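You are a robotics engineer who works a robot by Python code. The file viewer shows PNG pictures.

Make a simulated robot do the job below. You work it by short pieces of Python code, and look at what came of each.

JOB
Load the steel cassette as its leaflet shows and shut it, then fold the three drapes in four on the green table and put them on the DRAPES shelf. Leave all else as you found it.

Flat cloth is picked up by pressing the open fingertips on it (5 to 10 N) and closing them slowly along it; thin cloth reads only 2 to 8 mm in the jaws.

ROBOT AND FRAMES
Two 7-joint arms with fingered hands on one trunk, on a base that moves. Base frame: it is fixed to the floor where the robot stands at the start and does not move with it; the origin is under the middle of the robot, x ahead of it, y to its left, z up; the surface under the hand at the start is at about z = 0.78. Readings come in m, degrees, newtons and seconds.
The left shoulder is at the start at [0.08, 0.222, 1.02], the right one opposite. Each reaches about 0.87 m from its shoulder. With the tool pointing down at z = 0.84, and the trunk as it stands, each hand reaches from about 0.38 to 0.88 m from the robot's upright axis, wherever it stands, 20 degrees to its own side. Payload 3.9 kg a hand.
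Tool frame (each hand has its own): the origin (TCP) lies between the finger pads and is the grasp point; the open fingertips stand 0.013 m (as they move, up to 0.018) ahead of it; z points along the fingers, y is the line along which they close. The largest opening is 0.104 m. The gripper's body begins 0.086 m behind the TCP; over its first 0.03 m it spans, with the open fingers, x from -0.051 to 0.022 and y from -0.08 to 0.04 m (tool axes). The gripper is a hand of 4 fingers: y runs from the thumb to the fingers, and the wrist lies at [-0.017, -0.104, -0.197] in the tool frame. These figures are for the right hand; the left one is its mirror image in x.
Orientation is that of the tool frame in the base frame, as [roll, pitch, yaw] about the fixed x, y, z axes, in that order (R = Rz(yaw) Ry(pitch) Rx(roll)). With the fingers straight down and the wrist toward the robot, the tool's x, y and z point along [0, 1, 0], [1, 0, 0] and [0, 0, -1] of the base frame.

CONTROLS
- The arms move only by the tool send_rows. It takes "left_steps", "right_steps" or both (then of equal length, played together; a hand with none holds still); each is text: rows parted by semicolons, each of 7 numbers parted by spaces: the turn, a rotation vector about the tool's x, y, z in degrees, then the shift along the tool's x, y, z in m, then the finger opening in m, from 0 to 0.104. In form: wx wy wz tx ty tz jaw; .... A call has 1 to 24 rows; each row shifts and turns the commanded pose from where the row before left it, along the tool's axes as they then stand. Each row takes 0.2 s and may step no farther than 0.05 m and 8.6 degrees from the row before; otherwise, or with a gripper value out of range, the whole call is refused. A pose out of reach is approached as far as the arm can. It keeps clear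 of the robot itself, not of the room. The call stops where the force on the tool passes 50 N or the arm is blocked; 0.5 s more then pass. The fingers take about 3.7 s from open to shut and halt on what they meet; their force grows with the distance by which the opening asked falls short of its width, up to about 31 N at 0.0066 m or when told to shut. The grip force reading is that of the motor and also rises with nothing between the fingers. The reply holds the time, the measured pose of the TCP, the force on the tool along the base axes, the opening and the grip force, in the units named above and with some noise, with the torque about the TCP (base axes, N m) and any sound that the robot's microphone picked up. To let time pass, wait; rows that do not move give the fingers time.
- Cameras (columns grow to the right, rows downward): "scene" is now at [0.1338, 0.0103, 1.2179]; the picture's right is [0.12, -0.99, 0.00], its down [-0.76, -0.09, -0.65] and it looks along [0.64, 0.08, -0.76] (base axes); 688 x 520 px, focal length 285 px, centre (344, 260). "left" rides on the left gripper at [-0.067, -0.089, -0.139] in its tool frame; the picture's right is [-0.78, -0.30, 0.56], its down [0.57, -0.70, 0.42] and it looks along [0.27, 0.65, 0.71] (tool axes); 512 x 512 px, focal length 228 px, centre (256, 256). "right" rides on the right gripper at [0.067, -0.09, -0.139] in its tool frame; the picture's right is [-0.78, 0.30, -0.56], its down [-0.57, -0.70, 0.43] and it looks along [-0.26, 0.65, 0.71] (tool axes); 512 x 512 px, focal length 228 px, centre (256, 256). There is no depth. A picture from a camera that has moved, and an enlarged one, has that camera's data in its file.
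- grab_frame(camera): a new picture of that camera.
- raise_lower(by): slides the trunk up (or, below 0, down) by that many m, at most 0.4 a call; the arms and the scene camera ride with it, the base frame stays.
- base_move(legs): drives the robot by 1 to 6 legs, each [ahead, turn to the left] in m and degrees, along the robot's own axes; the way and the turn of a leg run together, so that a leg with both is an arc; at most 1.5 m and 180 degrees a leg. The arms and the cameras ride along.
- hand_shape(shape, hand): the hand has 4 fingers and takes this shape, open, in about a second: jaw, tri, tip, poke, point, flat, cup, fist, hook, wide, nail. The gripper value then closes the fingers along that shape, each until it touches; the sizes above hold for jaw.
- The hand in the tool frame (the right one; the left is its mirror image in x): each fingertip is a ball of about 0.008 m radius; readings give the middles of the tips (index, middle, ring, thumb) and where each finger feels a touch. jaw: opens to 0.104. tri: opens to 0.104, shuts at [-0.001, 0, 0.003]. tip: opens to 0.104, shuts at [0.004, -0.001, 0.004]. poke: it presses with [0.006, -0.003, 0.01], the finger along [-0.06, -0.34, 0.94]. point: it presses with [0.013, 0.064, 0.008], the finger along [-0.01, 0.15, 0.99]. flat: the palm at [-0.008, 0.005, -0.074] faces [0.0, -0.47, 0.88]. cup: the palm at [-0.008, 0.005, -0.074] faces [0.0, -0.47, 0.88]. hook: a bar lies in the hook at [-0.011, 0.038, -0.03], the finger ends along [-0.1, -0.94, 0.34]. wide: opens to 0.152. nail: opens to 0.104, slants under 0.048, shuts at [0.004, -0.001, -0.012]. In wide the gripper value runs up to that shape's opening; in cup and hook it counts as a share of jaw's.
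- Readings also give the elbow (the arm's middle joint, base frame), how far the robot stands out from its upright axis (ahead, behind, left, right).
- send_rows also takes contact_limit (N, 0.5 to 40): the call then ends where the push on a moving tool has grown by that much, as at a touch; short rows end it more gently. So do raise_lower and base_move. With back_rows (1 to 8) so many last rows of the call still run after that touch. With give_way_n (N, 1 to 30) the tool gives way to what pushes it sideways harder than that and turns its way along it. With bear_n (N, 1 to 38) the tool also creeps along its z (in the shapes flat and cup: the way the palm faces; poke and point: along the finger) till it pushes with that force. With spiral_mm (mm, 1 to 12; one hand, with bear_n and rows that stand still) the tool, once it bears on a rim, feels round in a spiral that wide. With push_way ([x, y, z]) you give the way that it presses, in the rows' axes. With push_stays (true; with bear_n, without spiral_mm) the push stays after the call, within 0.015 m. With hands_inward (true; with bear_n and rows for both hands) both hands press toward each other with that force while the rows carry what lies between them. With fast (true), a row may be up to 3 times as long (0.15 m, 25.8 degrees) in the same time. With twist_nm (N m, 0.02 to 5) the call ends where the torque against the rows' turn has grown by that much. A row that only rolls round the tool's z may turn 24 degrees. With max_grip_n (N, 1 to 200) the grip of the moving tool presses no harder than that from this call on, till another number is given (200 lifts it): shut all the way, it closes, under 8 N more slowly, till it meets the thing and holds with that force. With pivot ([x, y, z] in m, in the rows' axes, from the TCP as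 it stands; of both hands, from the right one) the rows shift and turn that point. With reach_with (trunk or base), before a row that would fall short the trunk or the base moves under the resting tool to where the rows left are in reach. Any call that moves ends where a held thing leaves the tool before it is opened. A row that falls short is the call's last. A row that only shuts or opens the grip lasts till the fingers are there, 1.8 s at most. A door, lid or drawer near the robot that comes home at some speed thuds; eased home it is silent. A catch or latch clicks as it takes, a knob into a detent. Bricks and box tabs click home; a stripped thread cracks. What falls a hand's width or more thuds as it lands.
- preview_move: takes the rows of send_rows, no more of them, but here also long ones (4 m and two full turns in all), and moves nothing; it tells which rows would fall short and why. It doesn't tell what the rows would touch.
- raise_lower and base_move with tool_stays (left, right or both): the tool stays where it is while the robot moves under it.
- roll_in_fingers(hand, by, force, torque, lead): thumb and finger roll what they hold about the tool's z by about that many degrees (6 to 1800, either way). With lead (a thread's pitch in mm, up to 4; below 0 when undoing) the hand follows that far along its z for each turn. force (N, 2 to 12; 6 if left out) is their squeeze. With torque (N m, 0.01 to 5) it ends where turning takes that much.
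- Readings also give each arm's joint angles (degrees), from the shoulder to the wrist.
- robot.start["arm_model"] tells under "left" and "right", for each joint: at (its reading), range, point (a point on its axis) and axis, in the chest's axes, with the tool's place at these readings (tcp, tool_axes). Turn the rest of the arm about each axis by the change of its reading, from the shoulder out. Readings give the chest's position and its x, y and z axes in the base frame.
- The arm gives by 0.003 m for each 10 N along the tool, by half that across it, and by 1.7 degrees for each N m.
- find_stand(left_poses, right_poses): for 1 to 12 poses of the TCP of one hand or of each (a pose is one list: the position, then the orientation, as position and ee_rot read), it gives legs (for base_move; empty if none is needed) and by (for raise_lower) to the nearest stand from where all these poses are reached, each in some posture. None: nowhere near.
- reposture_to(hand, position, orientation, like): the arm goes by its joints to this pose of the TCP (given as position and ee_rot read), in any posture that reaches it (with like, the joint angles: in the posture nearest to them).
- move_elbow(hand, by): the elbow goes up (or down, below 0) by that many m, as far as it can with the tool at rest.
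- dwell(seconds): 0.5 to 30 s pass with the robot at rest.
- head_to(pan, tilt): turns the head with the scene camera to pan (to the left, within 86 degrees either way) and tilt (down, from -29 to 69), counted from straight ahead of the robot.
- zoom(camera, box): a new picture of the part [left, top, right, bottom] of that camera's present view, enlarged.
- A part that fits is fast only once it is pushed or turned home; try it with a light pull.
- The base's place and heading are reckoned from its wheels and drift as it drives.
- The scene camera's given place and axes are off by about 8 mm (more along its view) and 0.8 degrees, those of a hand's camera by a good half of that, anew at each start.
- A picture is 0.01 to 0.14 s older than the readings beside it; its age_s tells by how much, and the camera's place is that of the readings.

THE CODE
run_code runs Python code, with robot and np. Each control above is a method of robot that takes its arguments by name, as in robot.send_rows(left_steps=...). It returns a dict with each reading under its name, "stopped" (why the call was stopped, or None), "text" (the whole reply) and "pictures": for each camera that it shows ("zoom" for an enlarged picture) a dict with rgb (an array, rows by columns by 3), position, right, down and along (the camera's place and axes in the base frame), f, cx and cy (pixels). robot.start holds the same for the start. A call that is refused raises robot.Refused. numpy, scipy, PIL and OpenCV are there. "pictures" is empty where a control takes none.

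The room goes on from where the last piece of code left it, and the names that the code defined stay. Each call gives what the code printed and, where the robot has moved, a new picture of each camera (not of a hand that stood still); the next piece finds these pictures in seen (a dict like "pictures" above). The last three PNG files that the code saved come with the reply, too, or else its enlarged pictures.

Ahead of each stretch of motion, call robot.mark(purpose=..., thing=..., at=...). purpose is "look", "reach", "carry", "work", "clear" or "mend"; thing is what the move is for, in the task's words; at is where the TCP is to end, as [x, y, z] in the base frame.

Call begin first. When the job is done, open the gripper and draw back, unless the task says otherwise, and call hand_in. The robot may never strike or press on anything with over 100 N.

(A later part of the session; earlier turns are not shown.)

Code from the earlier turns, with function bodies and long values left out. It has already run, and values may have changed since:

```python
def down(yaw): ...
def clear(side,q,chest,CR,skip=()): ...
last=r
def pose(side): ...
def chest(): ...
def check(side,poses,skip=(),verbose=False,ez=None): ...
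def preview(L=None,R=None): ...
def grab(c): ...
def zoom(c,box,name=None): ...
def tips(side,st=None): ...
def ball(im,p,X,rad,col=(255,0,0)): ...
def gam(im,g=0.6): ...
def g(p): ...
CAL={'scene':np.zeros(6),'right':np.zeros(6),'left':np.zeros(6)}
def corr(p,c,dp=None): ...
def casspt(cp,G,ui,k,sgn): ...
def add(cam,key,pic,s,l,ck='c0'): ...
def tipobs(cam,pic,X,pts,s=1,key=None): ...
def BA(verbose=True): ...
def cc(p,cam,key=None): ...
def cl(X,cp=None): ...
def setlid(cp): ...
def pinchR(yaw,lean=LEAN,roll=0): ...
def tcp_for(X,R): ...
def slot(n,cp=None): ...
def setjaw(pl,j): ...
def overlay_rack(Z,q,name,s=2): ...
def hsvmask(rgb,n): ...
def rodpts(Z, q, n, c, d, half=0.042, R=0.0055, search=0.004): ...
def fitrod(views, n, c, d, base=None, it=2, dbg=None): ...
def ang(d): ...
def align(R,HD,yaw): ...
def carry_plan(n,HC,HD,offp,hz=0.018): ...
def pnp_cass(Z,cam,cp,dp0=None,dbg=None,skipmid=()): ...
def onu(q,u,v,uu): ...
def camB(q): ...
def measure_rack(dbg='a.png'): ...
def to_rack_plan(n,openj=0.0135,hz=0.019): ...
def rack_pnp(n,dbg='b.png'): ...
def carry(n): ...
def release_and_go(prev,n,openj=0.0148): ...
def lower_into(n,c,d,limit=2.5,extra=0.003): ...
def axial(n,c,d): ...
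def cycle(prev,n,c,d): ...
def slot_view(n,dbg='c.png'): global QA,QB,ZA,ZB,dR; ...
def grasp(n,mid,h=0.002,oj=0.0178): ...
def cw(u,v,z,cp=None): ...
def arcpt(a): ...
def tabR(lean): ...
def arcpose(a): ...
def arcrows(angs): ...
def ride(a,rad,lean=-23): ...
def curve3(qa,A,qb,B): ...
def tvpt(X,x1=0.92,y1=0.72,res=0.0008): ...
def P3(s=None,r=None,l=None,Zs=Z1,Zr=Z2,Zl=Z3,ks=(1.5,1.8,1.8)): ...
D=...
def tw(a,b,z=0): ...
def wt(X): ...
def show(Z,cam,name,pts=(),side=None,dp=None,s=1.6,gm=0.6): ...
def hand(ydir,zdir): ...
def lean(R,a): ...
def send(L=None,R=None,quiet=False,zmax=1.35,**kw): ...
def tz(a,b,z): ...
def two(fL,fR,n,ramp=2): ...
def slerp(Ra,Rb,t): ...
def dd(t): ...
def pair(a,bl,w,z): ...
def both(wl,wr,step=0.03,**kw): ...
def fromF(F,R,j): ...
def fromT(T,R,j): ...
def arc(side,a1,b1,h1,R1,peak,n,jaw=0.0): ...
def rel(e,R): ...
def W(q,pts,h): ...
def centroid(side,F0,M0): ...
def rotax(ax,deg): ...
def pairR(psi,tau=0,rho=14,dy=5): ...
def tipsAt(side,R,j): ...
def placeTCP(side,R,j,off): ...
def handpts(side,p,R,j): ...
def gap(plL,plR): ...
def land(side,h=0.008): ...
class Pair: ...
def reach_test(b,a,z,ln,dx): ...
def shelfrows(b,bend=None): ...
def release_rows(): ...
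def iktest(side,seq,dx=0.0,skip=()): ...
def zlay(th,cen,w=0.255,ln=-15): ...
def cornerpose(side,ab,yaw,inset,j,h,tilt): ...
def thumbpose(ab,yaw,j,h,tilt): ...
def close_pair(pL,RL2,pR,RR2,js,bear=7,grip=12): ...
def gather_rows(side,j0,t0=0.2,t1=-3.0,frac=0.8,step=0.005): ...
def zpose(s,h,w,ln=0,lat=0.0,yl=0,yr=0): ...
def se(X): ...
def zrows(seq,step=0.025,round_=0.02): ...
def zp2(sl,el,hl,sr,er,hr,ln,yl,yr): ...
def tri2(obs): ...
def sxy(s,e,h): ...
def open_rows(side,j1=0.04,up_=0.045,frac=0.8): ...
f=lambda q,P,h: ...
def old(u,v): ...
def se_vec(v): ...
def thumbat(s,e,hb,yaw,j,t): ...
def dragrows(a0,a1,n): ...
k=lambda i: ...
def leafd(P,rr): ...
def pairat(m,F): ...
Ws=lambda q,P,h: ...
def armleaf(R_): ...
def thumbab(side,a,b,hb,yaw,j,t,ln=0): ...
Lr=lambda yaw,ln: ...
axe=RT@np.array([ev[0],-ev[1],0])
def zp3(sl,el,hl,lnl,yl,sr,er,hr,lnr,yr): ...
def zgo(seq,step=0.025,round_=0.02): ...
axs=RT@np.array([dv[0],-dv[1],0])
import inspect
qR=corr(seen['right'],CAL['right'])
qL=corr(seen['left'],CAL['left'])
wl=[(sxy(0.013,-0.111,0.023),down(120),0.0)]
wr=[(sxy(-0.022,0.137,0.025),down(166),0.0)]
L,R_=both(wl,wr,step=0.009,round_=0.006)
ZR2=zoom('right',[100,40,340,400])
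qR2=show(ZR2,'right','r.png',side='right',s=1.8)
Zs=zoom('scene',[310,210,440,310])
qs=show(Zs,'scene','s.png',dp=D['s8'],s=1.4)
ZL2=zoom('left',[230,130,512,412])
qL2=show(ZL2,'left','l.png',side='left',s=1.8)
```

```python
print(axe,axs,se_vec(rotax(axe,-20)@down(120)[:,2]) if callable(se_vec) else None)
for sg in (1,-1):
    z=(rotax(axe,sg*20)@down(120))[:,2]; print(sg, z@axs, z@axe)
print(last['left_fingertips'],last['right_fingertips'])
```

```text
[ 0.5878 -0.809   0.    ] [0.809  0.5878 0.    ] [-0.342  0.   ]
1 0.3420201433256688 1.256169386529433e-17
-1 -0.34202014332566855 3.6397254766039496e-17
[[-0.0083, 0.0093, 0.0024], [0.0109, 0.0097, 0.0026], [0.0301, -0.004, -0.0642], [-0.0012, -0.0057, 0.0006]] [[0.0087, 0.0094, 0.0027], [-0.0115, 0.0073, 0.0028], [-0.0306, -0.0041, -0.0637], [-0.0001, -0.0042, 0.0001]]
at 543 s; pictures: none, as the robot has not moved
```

```python
robot.mark(purpose='work',thing='beige drape',at=sxy(-0.05,0.138,0.028).tolist())
wl=[(sxy(0.006,-0.112,0.027),rotax(axe,-18)@down(120),0.0),(sxy(-0.016,-0.112,0.027),rotax(axe,-22)@down(120),0.0)]
wr=[(sxy(-0.029,0.138,0.028),rotax(axe,-18)@down(166),0.0),(sxy(-0.050,0.139,0.028),rotax(axe,-22)@down(166),0.0)]
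L,R_=both(wl,wr,step=0.009,round_=0.004)
print(len(L)); check('left',L); check('right',R_); preview(L,R_)
```

```text
7
end q [ 17.  12. -37. 101.   7. -99.  70.] {'table': (0.029, 'hand', 6), 'shelf': (0.248, 'wrist', 3), 'shelf2': (0.299, 'wrist', 3), 'wall': (0.417, 'hand', 2), 'cass': (0.275, 'cam', 0), 'model': (0.113, 'hand', 2), 'leaflet': (0.376, 'cam', 3), 'leaflet2': (0.37, 'wrist', 3)}
end q [ 60.  38. -66.  60.  99. -71. -43.] {'table': (0.029, 'hand', 6), 'shelf': (0.071, 'wrist', 3), 'shelf2': (0.414, 'cap', 3), 'wall': (0.281, 'wrist', 3), 'cass': (0.101, 'hand', 6), 'model': (0.346, 'hand', 2), 'leaflet': (0.115, 'wrist', 3), 'leaflet2': (0.492, 'cap', 3)}
every row is in reach
left fingertips at the last pose, as now bent (base frame): [[0.384, 0.448, 0.801], [0.374, 0.464, 0.801], [0.374, 0.489, 0.867], [0.368, 0.447, 0.809]]
right fingertips at the last pose, as now bent (base frame): [[0.486, 0.238, 0.805], [0.504, 0.231, 0.802], [0.54, 0.23, 0.861], [0.492, 0.224, 0.809]]
at 543 s; pictures: scene
```

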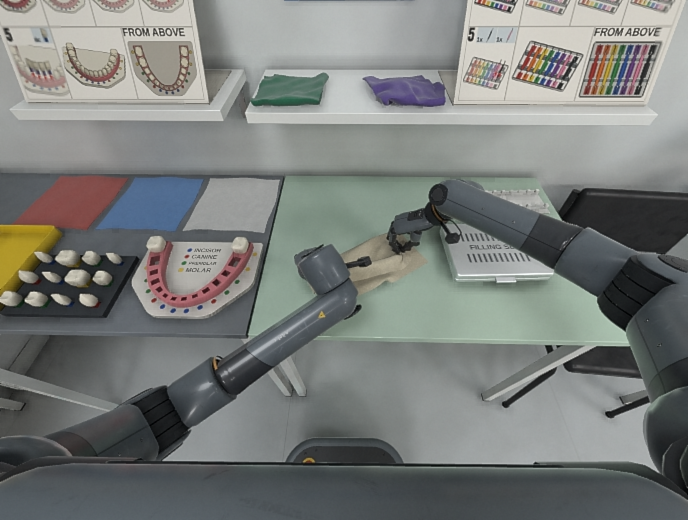

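```python
r=send(L=L,R=R_,max_grip_n=14)
def three(rb=[100,40,340,400],sb=[310,210,440,310],lb=[230,130,512,412]):
    global ZR2,qR2,Zs,qs,ZL2,qL2
    ZR2=zoom('right',rb); qR2=show(ZR2,'right','r.png',side='right',s=1.8)
    Zs=zoom('scene',sb); qs=show(Zs,'scene','s.png',dp=D['s8'],s=1.4)
    ZL2=zoom('left',lb); qL2=show(ZL2,'left','l.png',side='left',s=1.8)
three()
```

```text
t=544.4 stop=None
 left p=[0.3734, 0.4516, 0.8068] rot=[-158.2, 2.1, 120.4] F=[-0.7, 0.5, -0.4] M=[-0.11, -0.12, -0.01] open=0.0074 grip=13.8 q=[17.6, 12.2, -37.7, 100.6, 7.1, -98.7, 70.3] elbow=[0.0479, 0.6341, 0.9489]
 right p=[0.4931, 0.2276, 0.8086] rot=[-163.2, -14.2, 164.0] F=[0.2, -0.2, 0.1] M=[0.04, 0.04, 0.0] open=0.0065 grip=13.7 q=[59.9, 38.4, -65.0, 60.1, 98.9, -71.3, -43.3] elbow=[0.2331, 0.0499, 1.124]
  | left joints allow a turn about the tool's z of: [190.0, -30.0]
  | right joints allow a turn about the tool's z of: [160.0, -20.0]
at 544 s; pictures: scene, right, left, r.png, s.png, l.png
```

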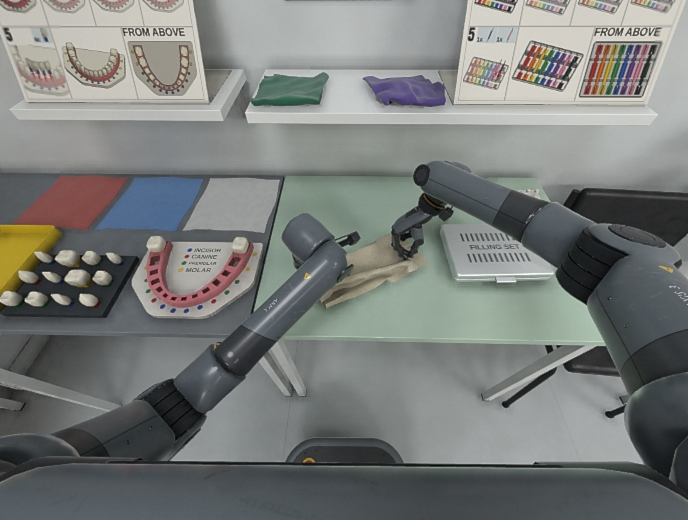

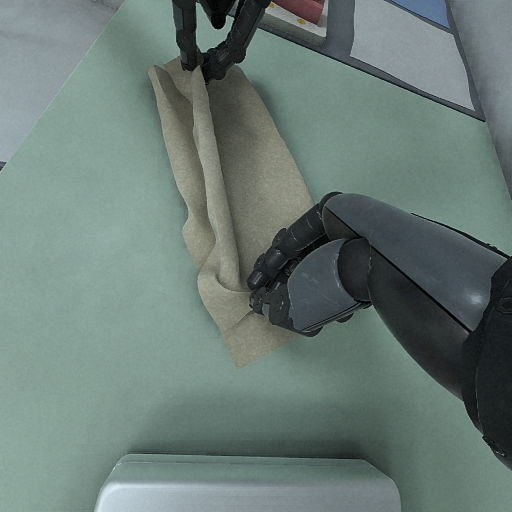

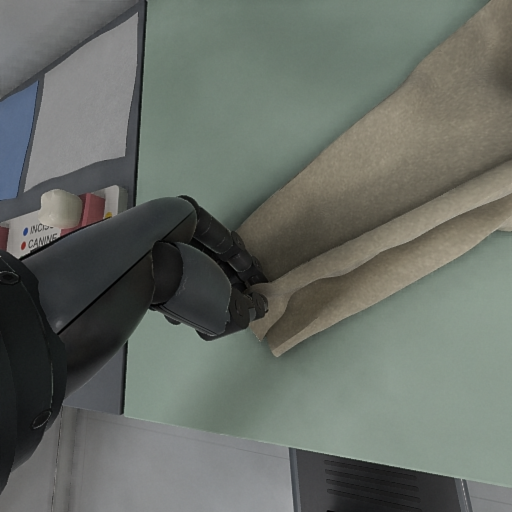

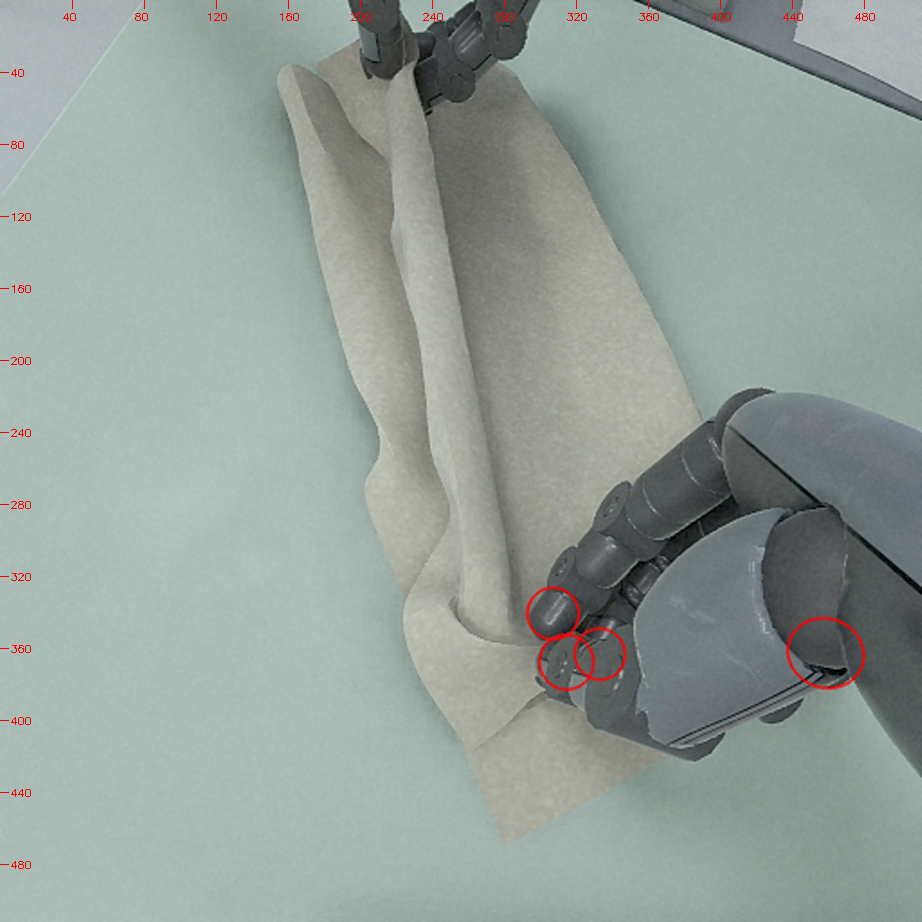

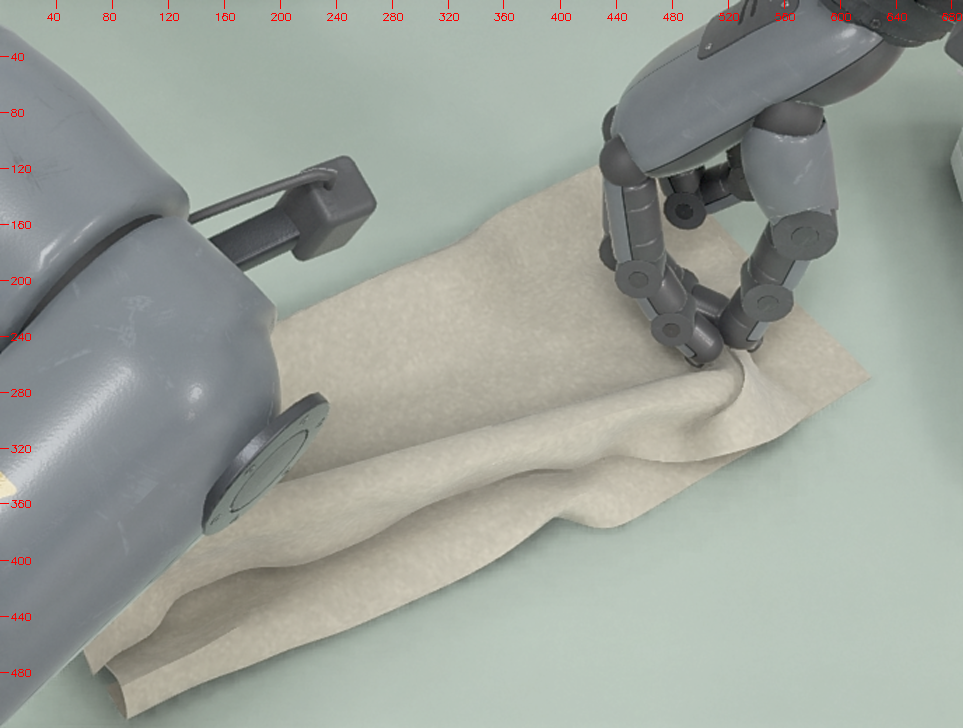

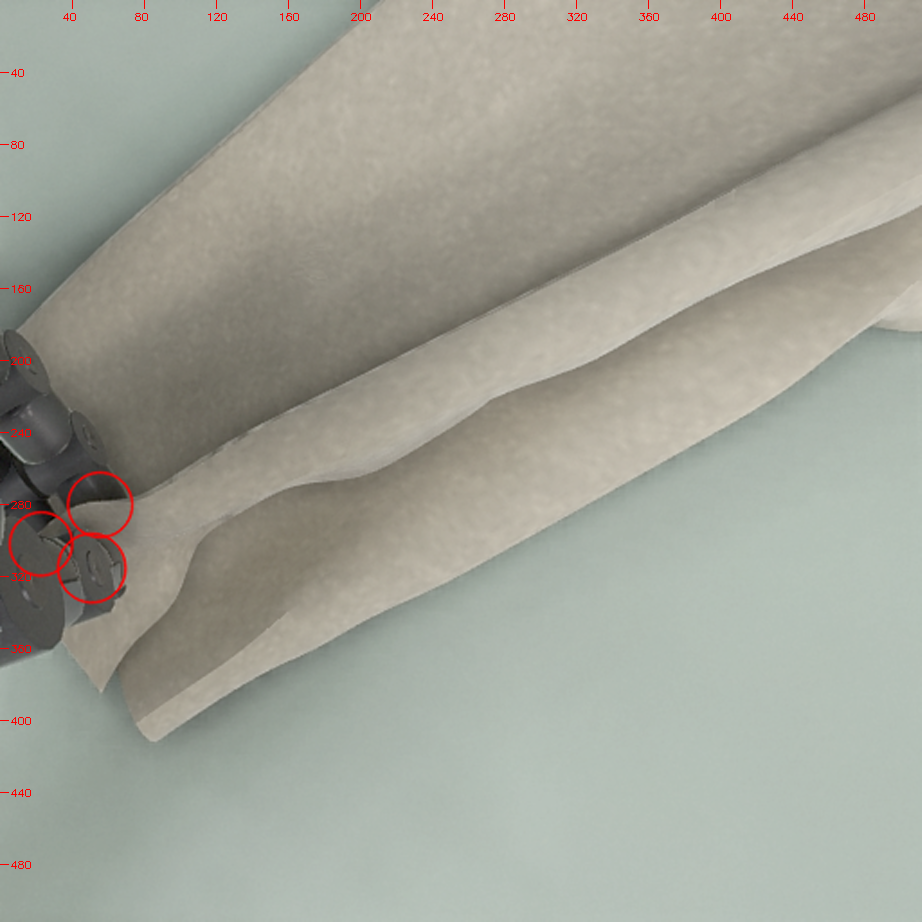

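```python
def lean_e(ln,yaw): return rotax(axe,-ln)@down(yaw)
seq=[(-0.002,-0.112,0.062,12,122, -0.028,0.139,0.070,10,167),
     (0.045,-0.112,0.095,0,124, 0.035,0.139,0.115,-8,168),
     (0.090,-0.112,0.100,-5,124, 0.085,0.139,0.125,-20,168)]
L,R_=zgo(seq,step=0.022,round_=0.02)
print(len(L)); check('left',L); check('right',R_); preview(L,R_)
```

```text
10
end q [ 26.  19. -42.  99. -10. -95.  76.] {'table': (0.036, 'hand', 0), 'shelf': (0.179, 'hand', 9), 'shelf2': (0.213, 'hand', 9), 'wall': (0.363, 'hand', 9), 'cass': (0.3, 'cam', 0), 'model': (0.105, 'hand', 9), 'leaflet': (0.35, 'cam', 9), 'leaflet2': (0.287, 'hand', 9)}
end q [ 56.  41. -50.  68. 101. -46. -62.] {'table': (0.038, 'hand', 0), 'shelf': (0.057, 'wrist', 9), 'shelf2': (0.332, 'hand', 9), 'wall': (0.235, 'hand', 9), 'cass': (0.105, 'hand', 0), 'model': (0.326, 'hand', 9), 'leaflet': (0.098, 'wrist', 9), 'leaflet2': (0.41, 'hand', 9)}
every row is in reach
left fingertips at the last pose, as now bent (base frame): [[0.472, 0.512, 0.878], [0.46, 0.527, 0.878], [0.434, 0.532, 0.943], [0.454, 0.508, 0.879]]
right fingertips at the last pose, as now bent (base frame): [[0.597, 0.318, 0.902], [0.615, 0.312, 0.907], [0.612, 0.284, 0.97], [0.602, 0.303, 0.903]]
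at 544 s; pictures: scene
```

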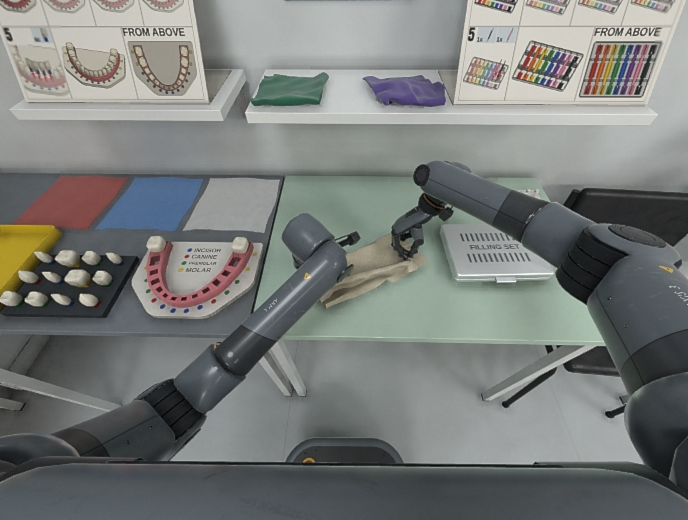

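```python
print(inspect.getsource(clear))
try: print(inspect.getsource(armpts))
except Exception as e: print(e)
P_,rr_=handpts('right',*R_[-1])
for p,r0 in zip(P_,rr_):
    v=wt(p); z=p[2]
    da=max(0,0.378-v[0]); dz=max(0,1.085-z,z-1.112)
    d=np.hypot(da,dz)-r0
    if d<0.1: print(v.round(3),round(d,3))
```

```text
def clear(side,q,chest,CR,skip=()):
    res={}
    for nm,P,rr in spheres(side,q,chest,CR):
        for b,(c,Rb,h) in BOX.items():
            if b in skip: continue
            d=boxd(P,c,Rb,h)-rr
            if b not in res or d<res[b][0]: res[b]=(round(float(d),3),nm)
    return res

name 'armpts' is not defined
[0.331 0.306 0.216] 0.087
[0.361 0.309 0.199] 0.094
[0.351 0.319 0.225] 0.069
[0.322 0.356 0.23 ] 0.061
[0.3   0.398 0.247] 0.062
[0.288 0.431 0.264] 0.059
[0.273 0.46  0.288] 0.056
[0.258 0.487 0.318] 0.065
at 544 s; pictures: none, as the robot has not moved
```

```python
robot.mark(purpose='mend',thing='beige drape',at=R_[-1][0].tolist())
r=send(L=L,R=R_,max_grip_n=14)
three(rb=[0,20,400,480],sb=[280,190,460,330],lb=[150,100,512,512])
```

```text
t=547.0 stop=None
 left p=[0.4587, 0.5125, 0.8804] rot=[175.3, 0.3, 123.8] F=[-1.0, 0.3, -0.5] M=[-0.02, -0.17, -0.05] open=0.0074 grip=13.9 q=[25.5, 19.3, -41.6, 99.7, -9.3, -94.5, 75.4] elbow=[0.084, 0.664, 0.974]
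 right p=[0.6015, 0.307, 0.9039] rot=[165.0, 13.3, 166.4] F=[0.1, 0.5, -0.4] M=[-0.02, 0.03, -0.01] open=0.0065 grip=13.9 q=[55.5, 40.7, -50.1, 68.6, 101.3, -45.8, -62.3] elbow=[0.2219, 0.031, 1.119]
  | left joints allow a turn about the tool's z of: [260.0, -50.0]
  | right joints allow a turn about the tool's z of: [20.0, -30.0]
at 547 s; pictures: scene, right, left, r.png, s.png, l.png
```

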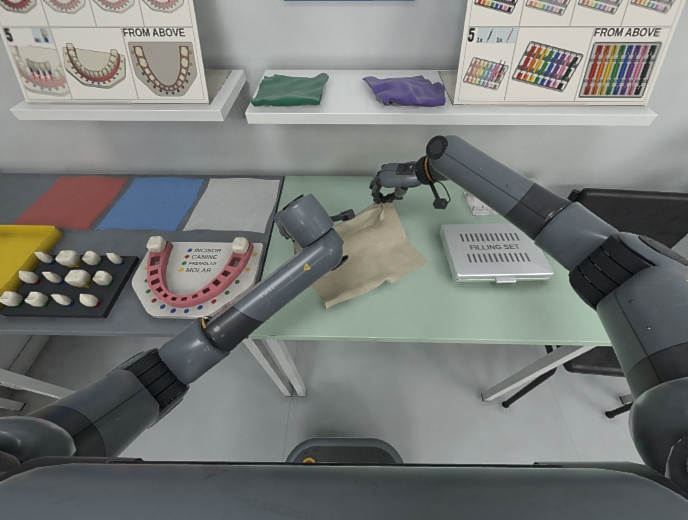

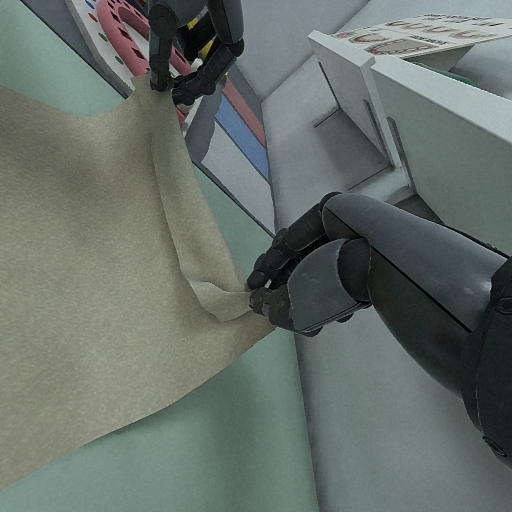

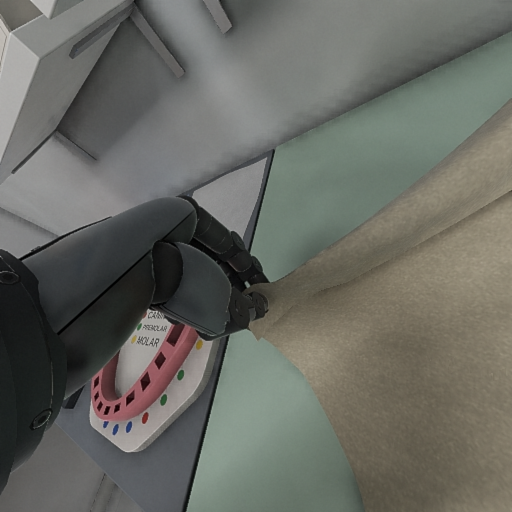

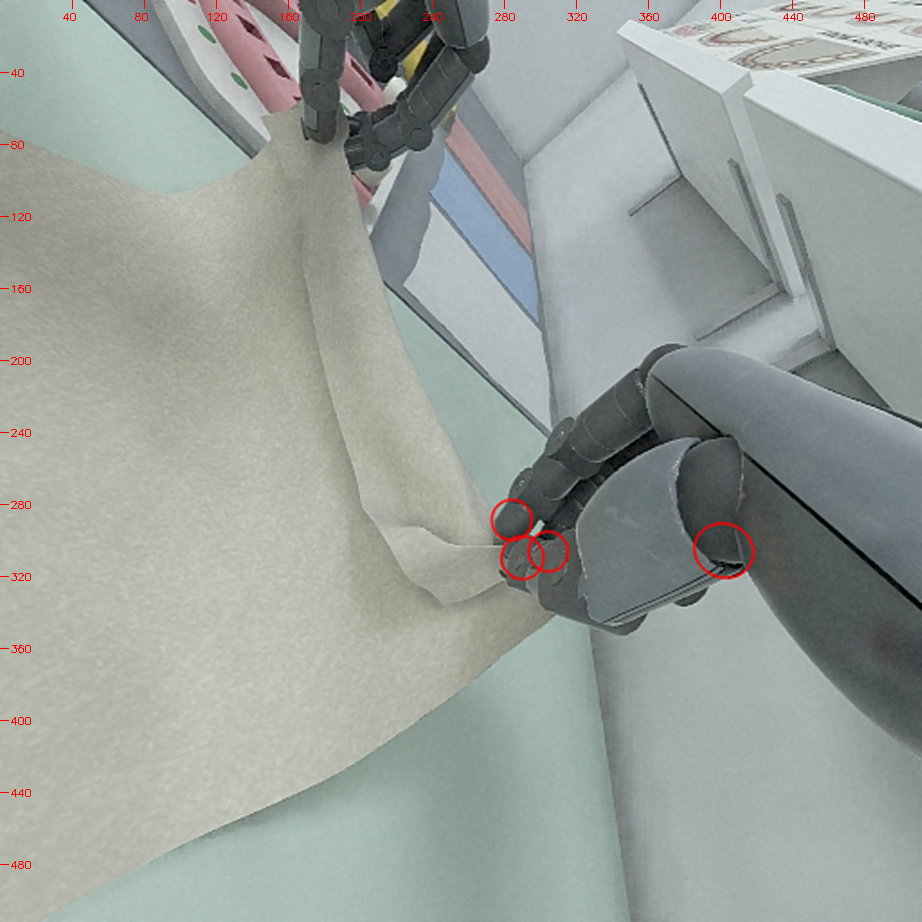

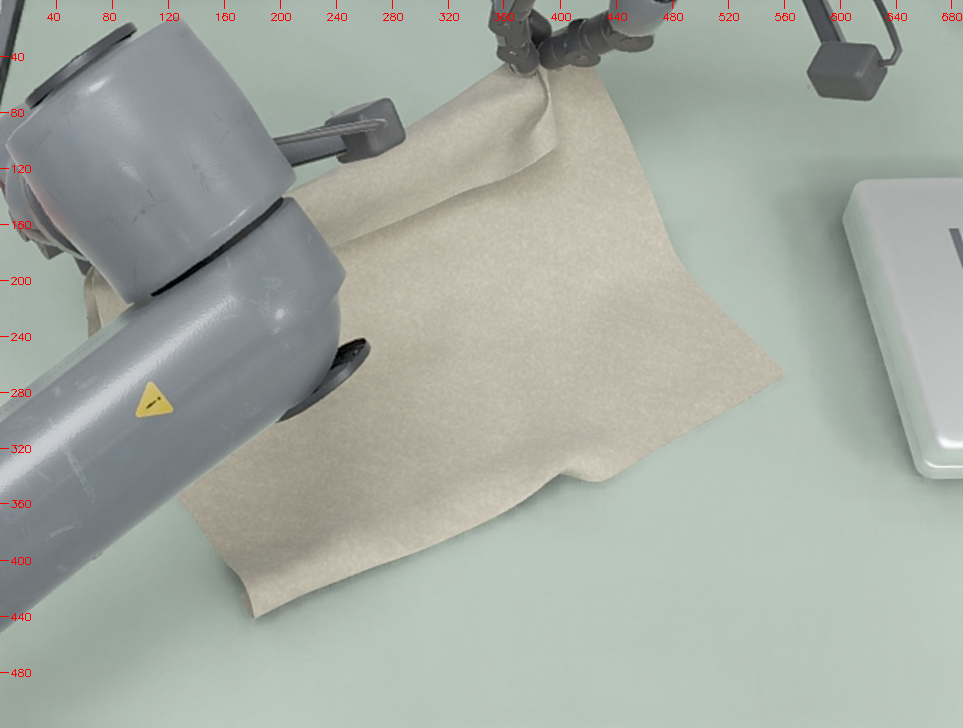

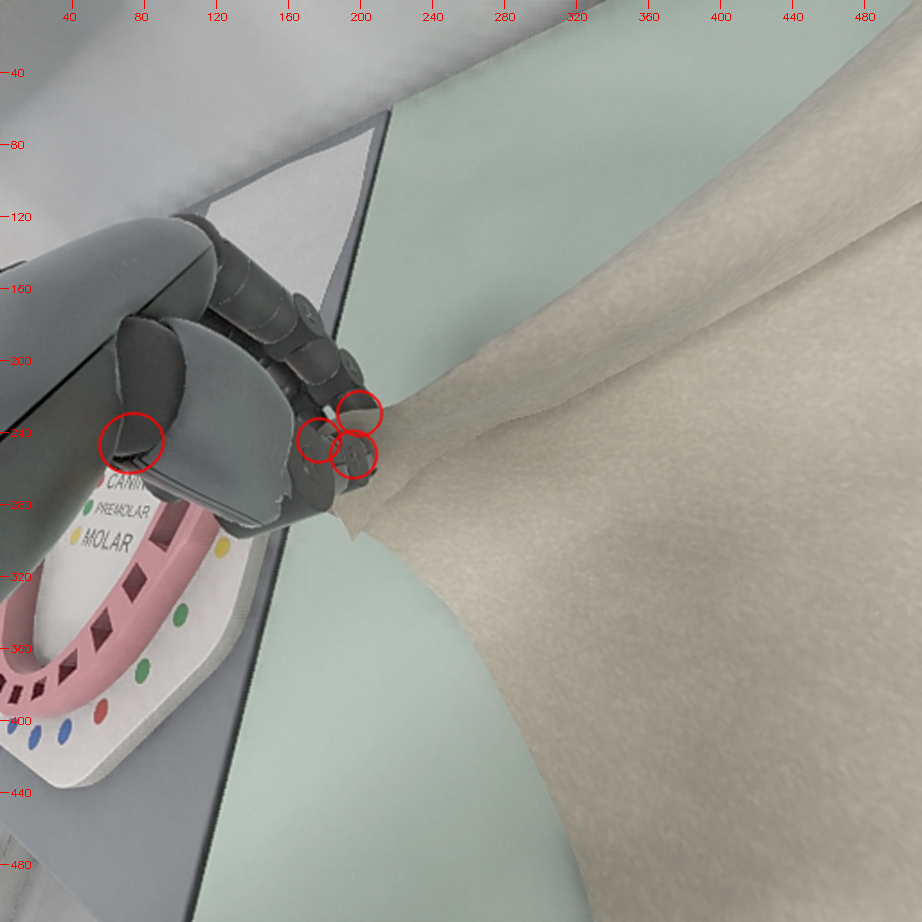

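```python
L,R_=zgo([(0.120,-0.108,0.096,-5,122, 0.093,0.141,0.120,-20,166)],step=0.012,round_=0.005)
check('left',L); check('right',R_)
robot.mark(purpose='mend',thing='beige drape',at=L[-1][0].tolist())
r=send(L=L,R=R_,max_grip_n=14)
three(rb=[0,0,512,512],sb=[280,190,460,330],lb=[150,100,512,512])
```

```text
end q [ 28.  20. -40.  95.  -7. -90.  73.] {'table': (0.112, 'hand', 2), 'shelf': (0.159, 'hand', 3), 'shelf2': (0.189, 'hand', 3), 'wall': (0.335, 'hand', 3), 'cass': (0.331, 'cam', 0), 'model': (0.093, 'hand', 3), 'leaflet': (0.345, 'cam', 3), 'leaflet2': (0.263, 'hand', 3)}
end q [ 56.  39. -50.  66. 101. -45. -62.] {'table': (0.139, 'hand', 3), 'shelf': (0.054, 'wrist', 3), 'shelf2': (0.331, 'hand', 2), 'wall': (0.226, 'hand', 3), 'cass': (0.183, 'cam', 2), 'model': (0.324, 'hand', 1), 'leaflet': (0.096, 'wrist', 3), 'leaflet2': (0.408, 'hand', 2)}
t=548.3 stop=None
 left p=[0.4856, 0.5278, 0.8753] rot=[175.0, -0.8, 122.0] F=[-1.2, 0.3, -0.6] M=[-0.02, -0.21, -0.06] open=0.0074 grip=13.4 q=[28.1, 20.0, -40.3, 94.5, -7.0, -90.4, 72.7] elbow=[0.097, 0.6669, 0.982]
 right p=[0.6115, 0.3096, 0.9] rot=[164.7, 12.8, 164.0] F=[0.0, 0.5, -0.5] M=[-0.01, 0.0, -0.03] open=0.0065 grip=13.7 q=[56.3, 38.9, -50.3, 65.7, 100.6, -44.7, -61.1] elbow=[0.2259, 0.0401, 1.1181]
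  | left joints allow a turn about the tool's z of: [220.0, -70.0]
  | right joints allow a turn about the tool's z of: [20.0, -30.0]
at 548 s; pictures: scene, right, left, r.png, s.png, l.png
```

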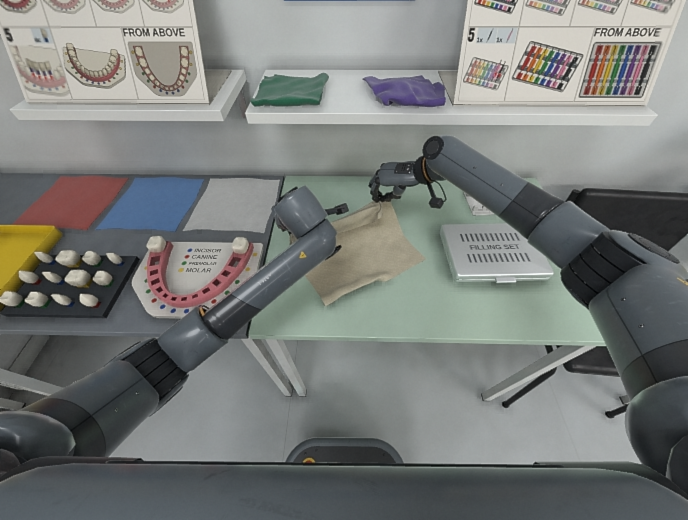

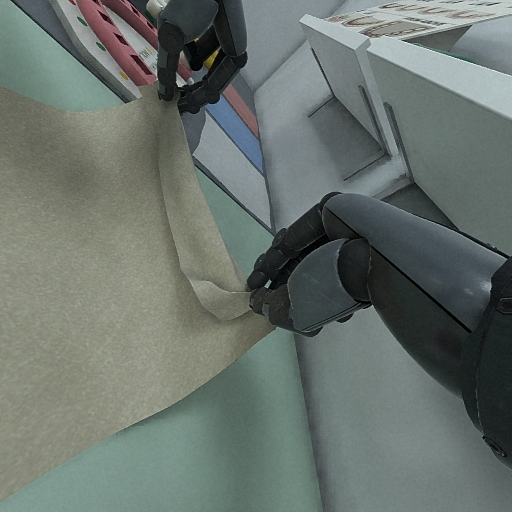

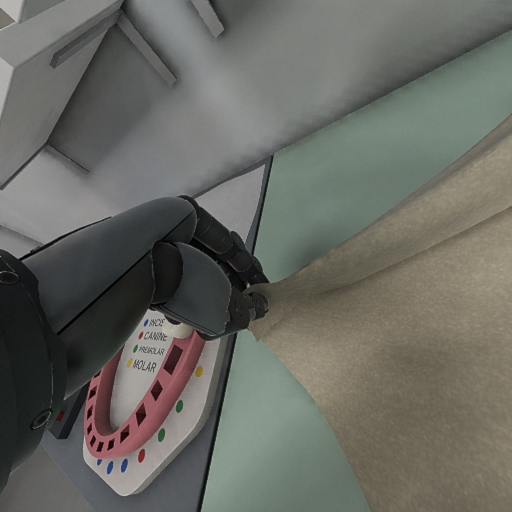

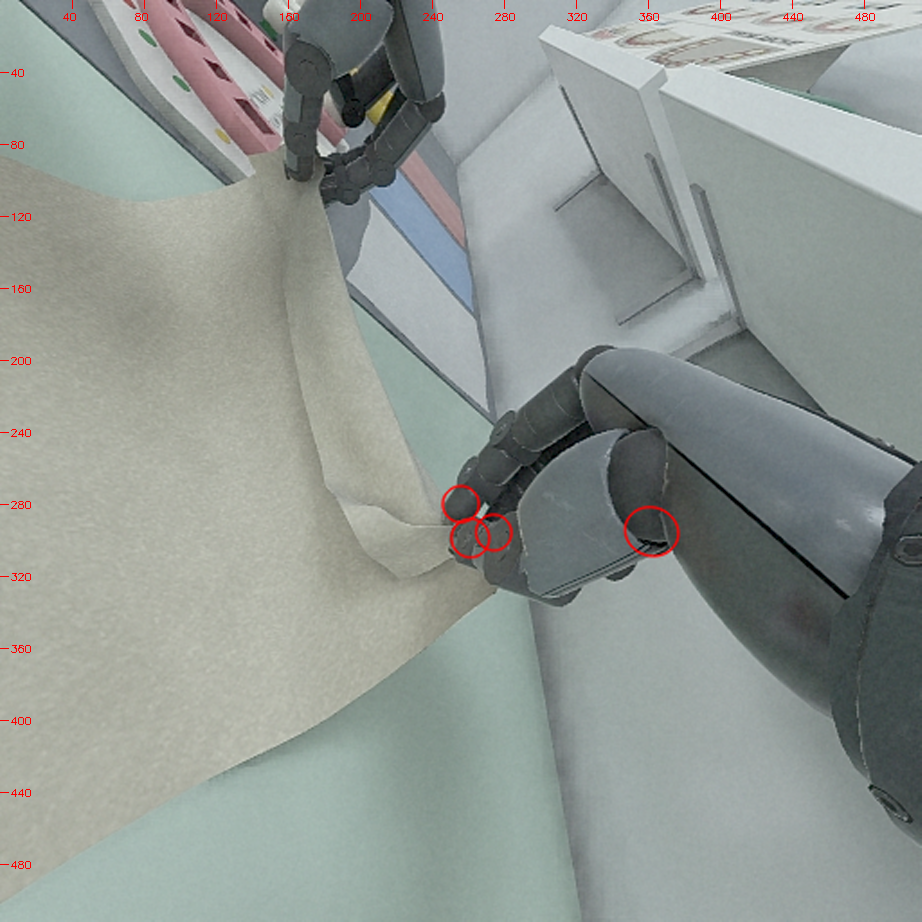

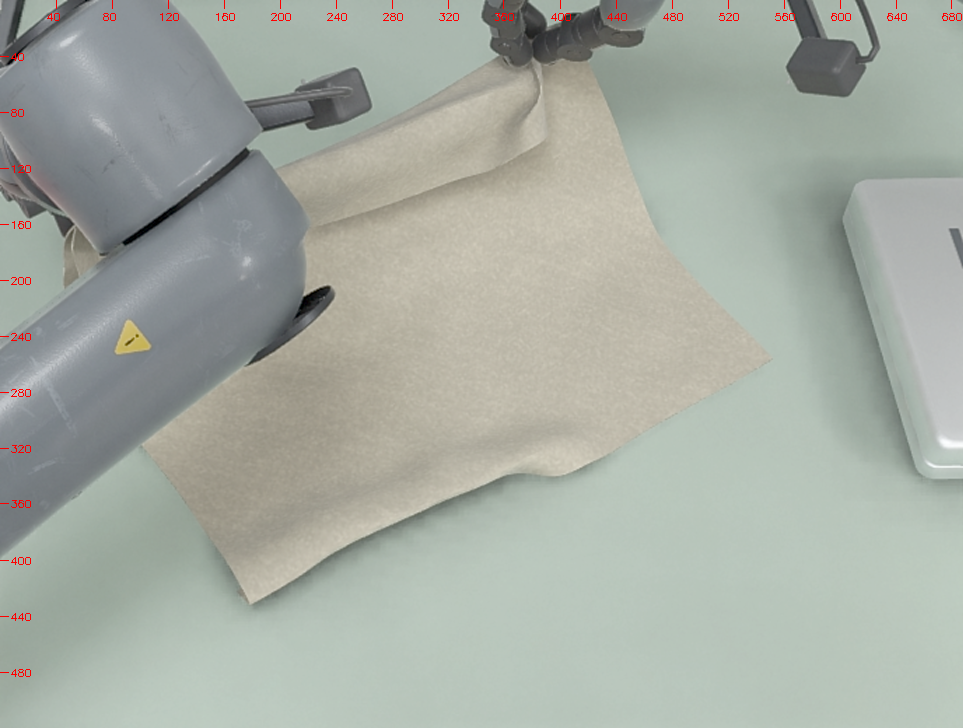

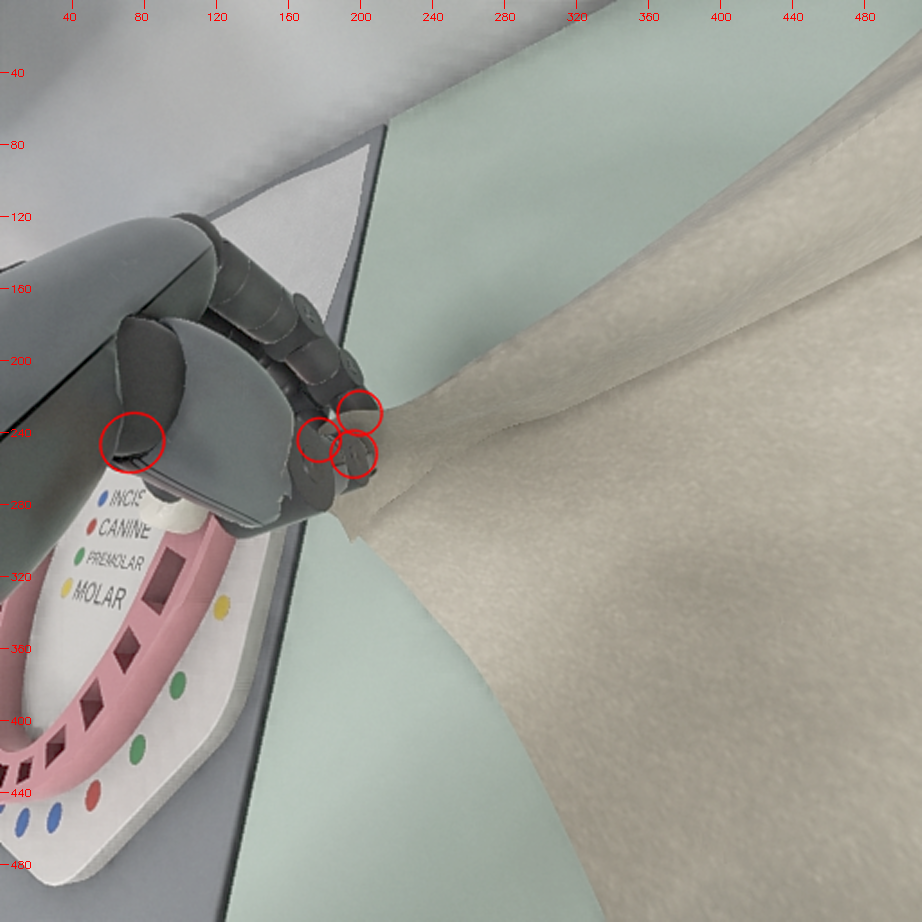

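```python
Za=zoom('scene',[310,270,370,315]); qa=show(Za,'scene','s.png',dp=D['s8'],s=1.4)
Zb=zoom('scene',[355,250,430,305]); qb=show(Zb,'scene','s2.png',dp=D['s8'],s=1.4)
print(f(qs,[(252/1.4,603/1.4),(771/1.4,359/1.4),(560/1.4,476/1.4),(420/1.4,515/1.4),(142/1.4,447/1.4),(660/1.4,233/1.4)],0.002))
```

```text
[[-0.053, -0.123], [-0.074, 0.187], [-0.073, 0.046], [-0.055, -0.027], [0.056, -0.126], [0.029, 0.194]]
at 548 s; pictures: s.png, s2.png
```

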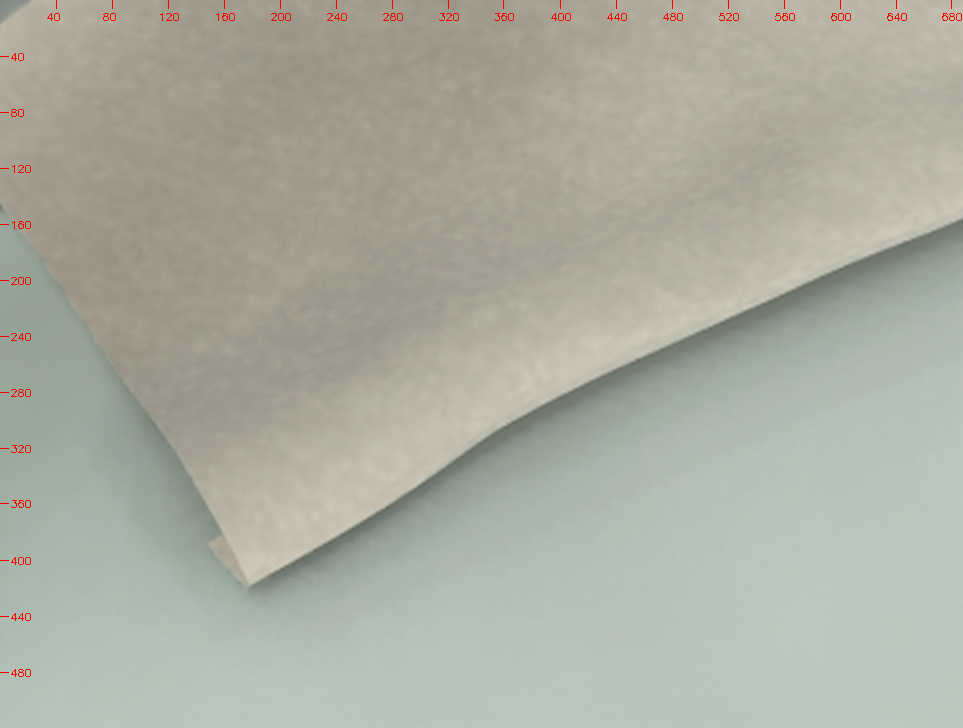

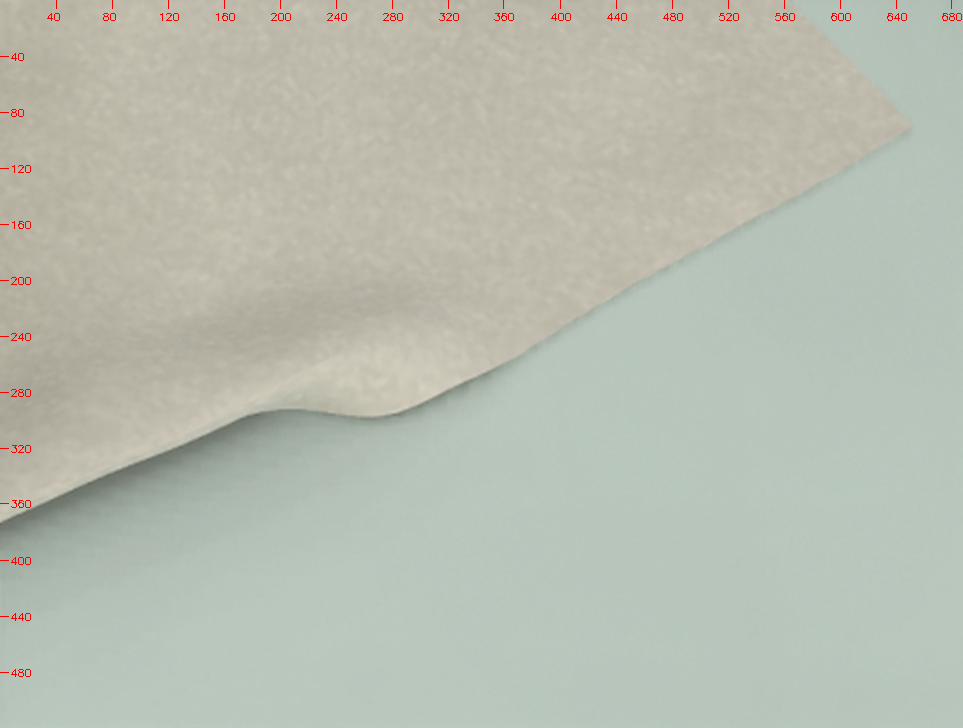

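```python
L,R_=zgo([(0.165,-0.106,0.085,-8,121, 0.125,0.142,0.108,-25,164)],step=0.012,round_=0.005)
wl_=check('left',L); wr_=check('right',R_)
assert wr_['shelf'][0]>0.04 and wl_['model'][0]>0.05
robot.mark(purpose='mend',thing='beige drape',at=L[-1][0].tolist())
r=send(L=L,R=R_,max_grip_n=14)
Zs=zoom('scene',[280,190,460,330]); qs=show(Zs,'scene','s.png',dp=D['s8'],s=1.4)
Za=zoom('scene',[305,250,395,318]); qa=show(Za,'scene','s2.png',dp=D['s8'],s=1.4)
```

```text
end q [ 31.  21. -40.  87.  -7. -82.  73.] {'table': (0.101, 'hand', 5), 'shelf': (0.141, 'hand', 5), 'shelf2': (0.163, 'hand', 5), 'wall': (0.298, 'hand', 5), 'cass': (0.337, 'cam', 0), 'model': (0.07, 'hand', 5), 'leaflet': (0.344, 'cam', 1), 'leaflet2': (0.236, 'hand', 5)}
end q [ 57.  32. -47.  55. 103. -42. -70.] {'table': (0.127, 'hand', 5), 'shelf': (0.051, 'wrist', 2), 'shelf2': (0.322, 'hand', 5), 'wall': (0.203, 'hand', 5), 'cass': (0.168, 'cam', 5), 'model': (0.313, 'hand', 5), 'leaflet': (0.095, 'wrist', 0), 'leaflet2': (0.397, 'hand', 5)}
t=550.2 stop=None
 left p=[0.5234, 0.5513, 0.8655] rot=[172.0, -0.3, 121.1] F=[-1.1, 0.3, -0.3] M=[-0.03, -0.18, -0.06] open=0.0074 grip=14.0 q=[30.6, 21.2, -39.6, 87.2, -7.1, -82.3, 72.6] elbow=[0.1079, 0.671, 0.991]
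 right p=[0.6351, 0.3283, 0.8882] rot=[159.6, 15.0, 161.5] F=[0.2, 0.7, -0.4] M=[-0.02, 0.02, -0.02] open=0.0063 grip=14.3 q=[57.0, 32.4, -47.5, 55.9, 104.2, -41.6, -70.6] elbow=[0.233, 0.0701, 1.108]
  | left joints allow a turn about the tool's z of: [160.0, -90.0]
  | right joints allow a turn about the tool's z of: [10.0, -20.0]
at 550 s; pictures: scene, right, left, s.png, s2.png
```

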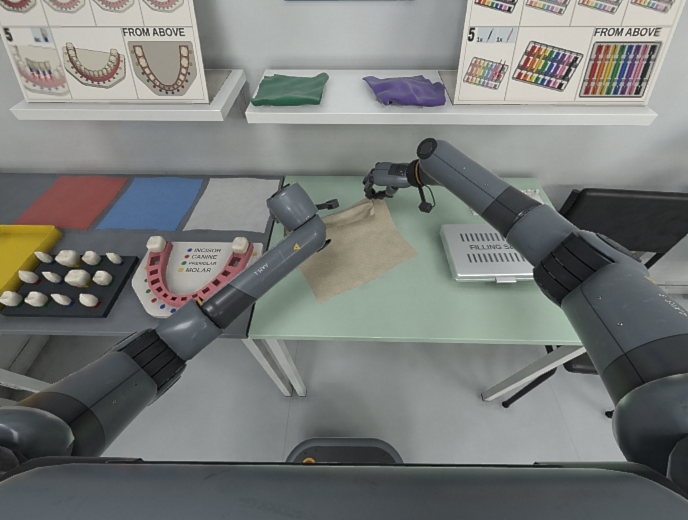

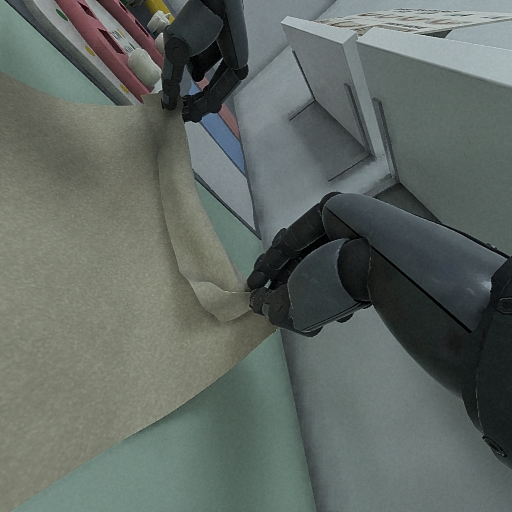

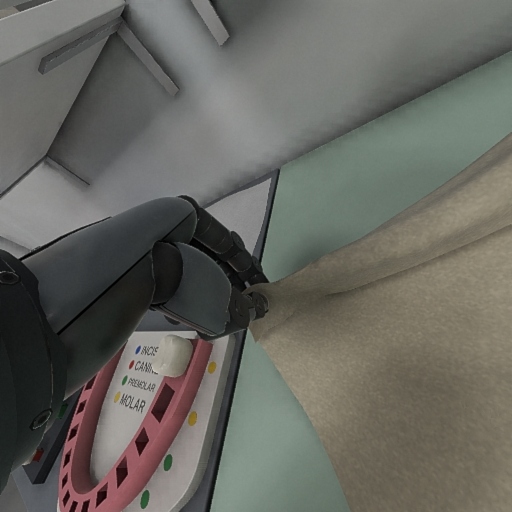

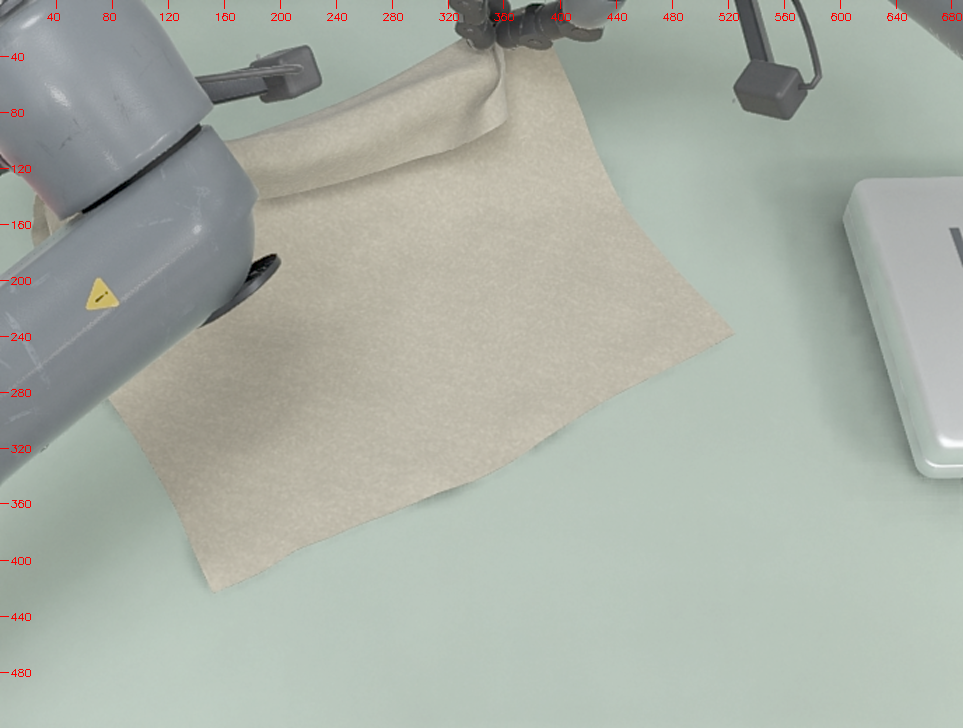

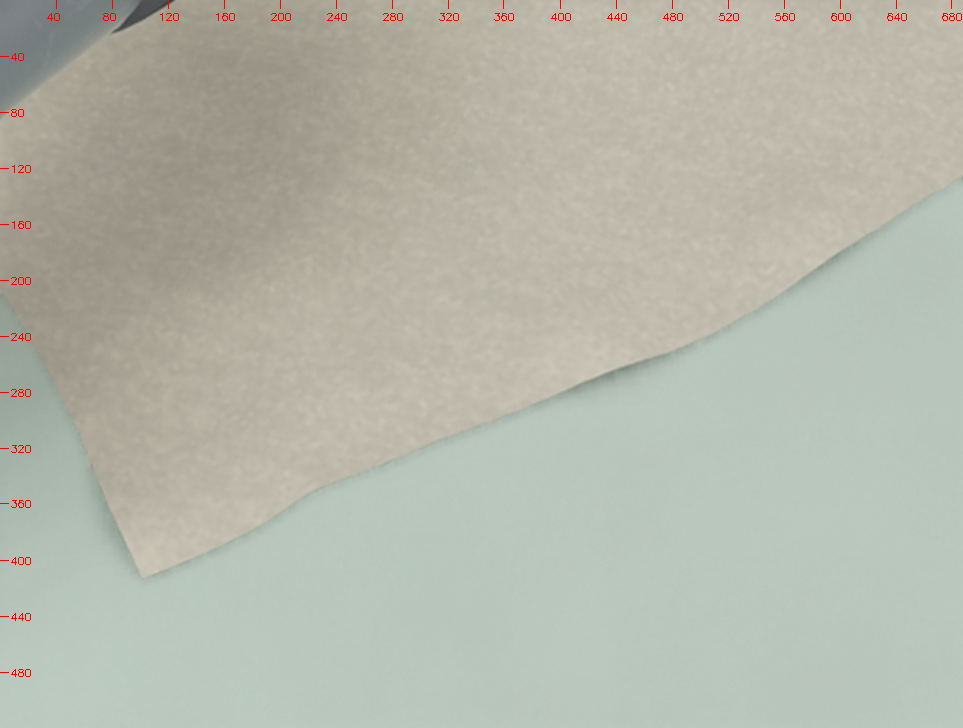

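```python
print(f(qs,[(214/1.4,592/1.4),(735/1.4,334/1.4),(475/1.4,481/1.4),(350/1.4,530/1.4),(610/1.4,400/1.4),(110/1.4,402/1.4),(165/1.4,490/1.4),(630/1.4,213/1.4)],0.002))
print(f(qa,[(143/1.4,578/1.4)],0.002))
ZR2=zoom('right',[130,60,300,340]); qR2=show(ZR2,'right','r.png',side='right',s=1.8)
Zc=zoom('scene',[335,180,405,232]); qc=show(Zc,'scene','s.png',dp=D['s8'],s=1.4)
```

```text
[[-0.038, -0.135], [-0.051, 0.181], [-0.053, 0.007], [-0.044, -0.062], [-0.05, 0.096], [0.09, -0.127], [0.026, -0.128], [0.05, 0.189]]
[[-0.038, -0.136]]
at 550 s; pictures: r.png, s.png
```

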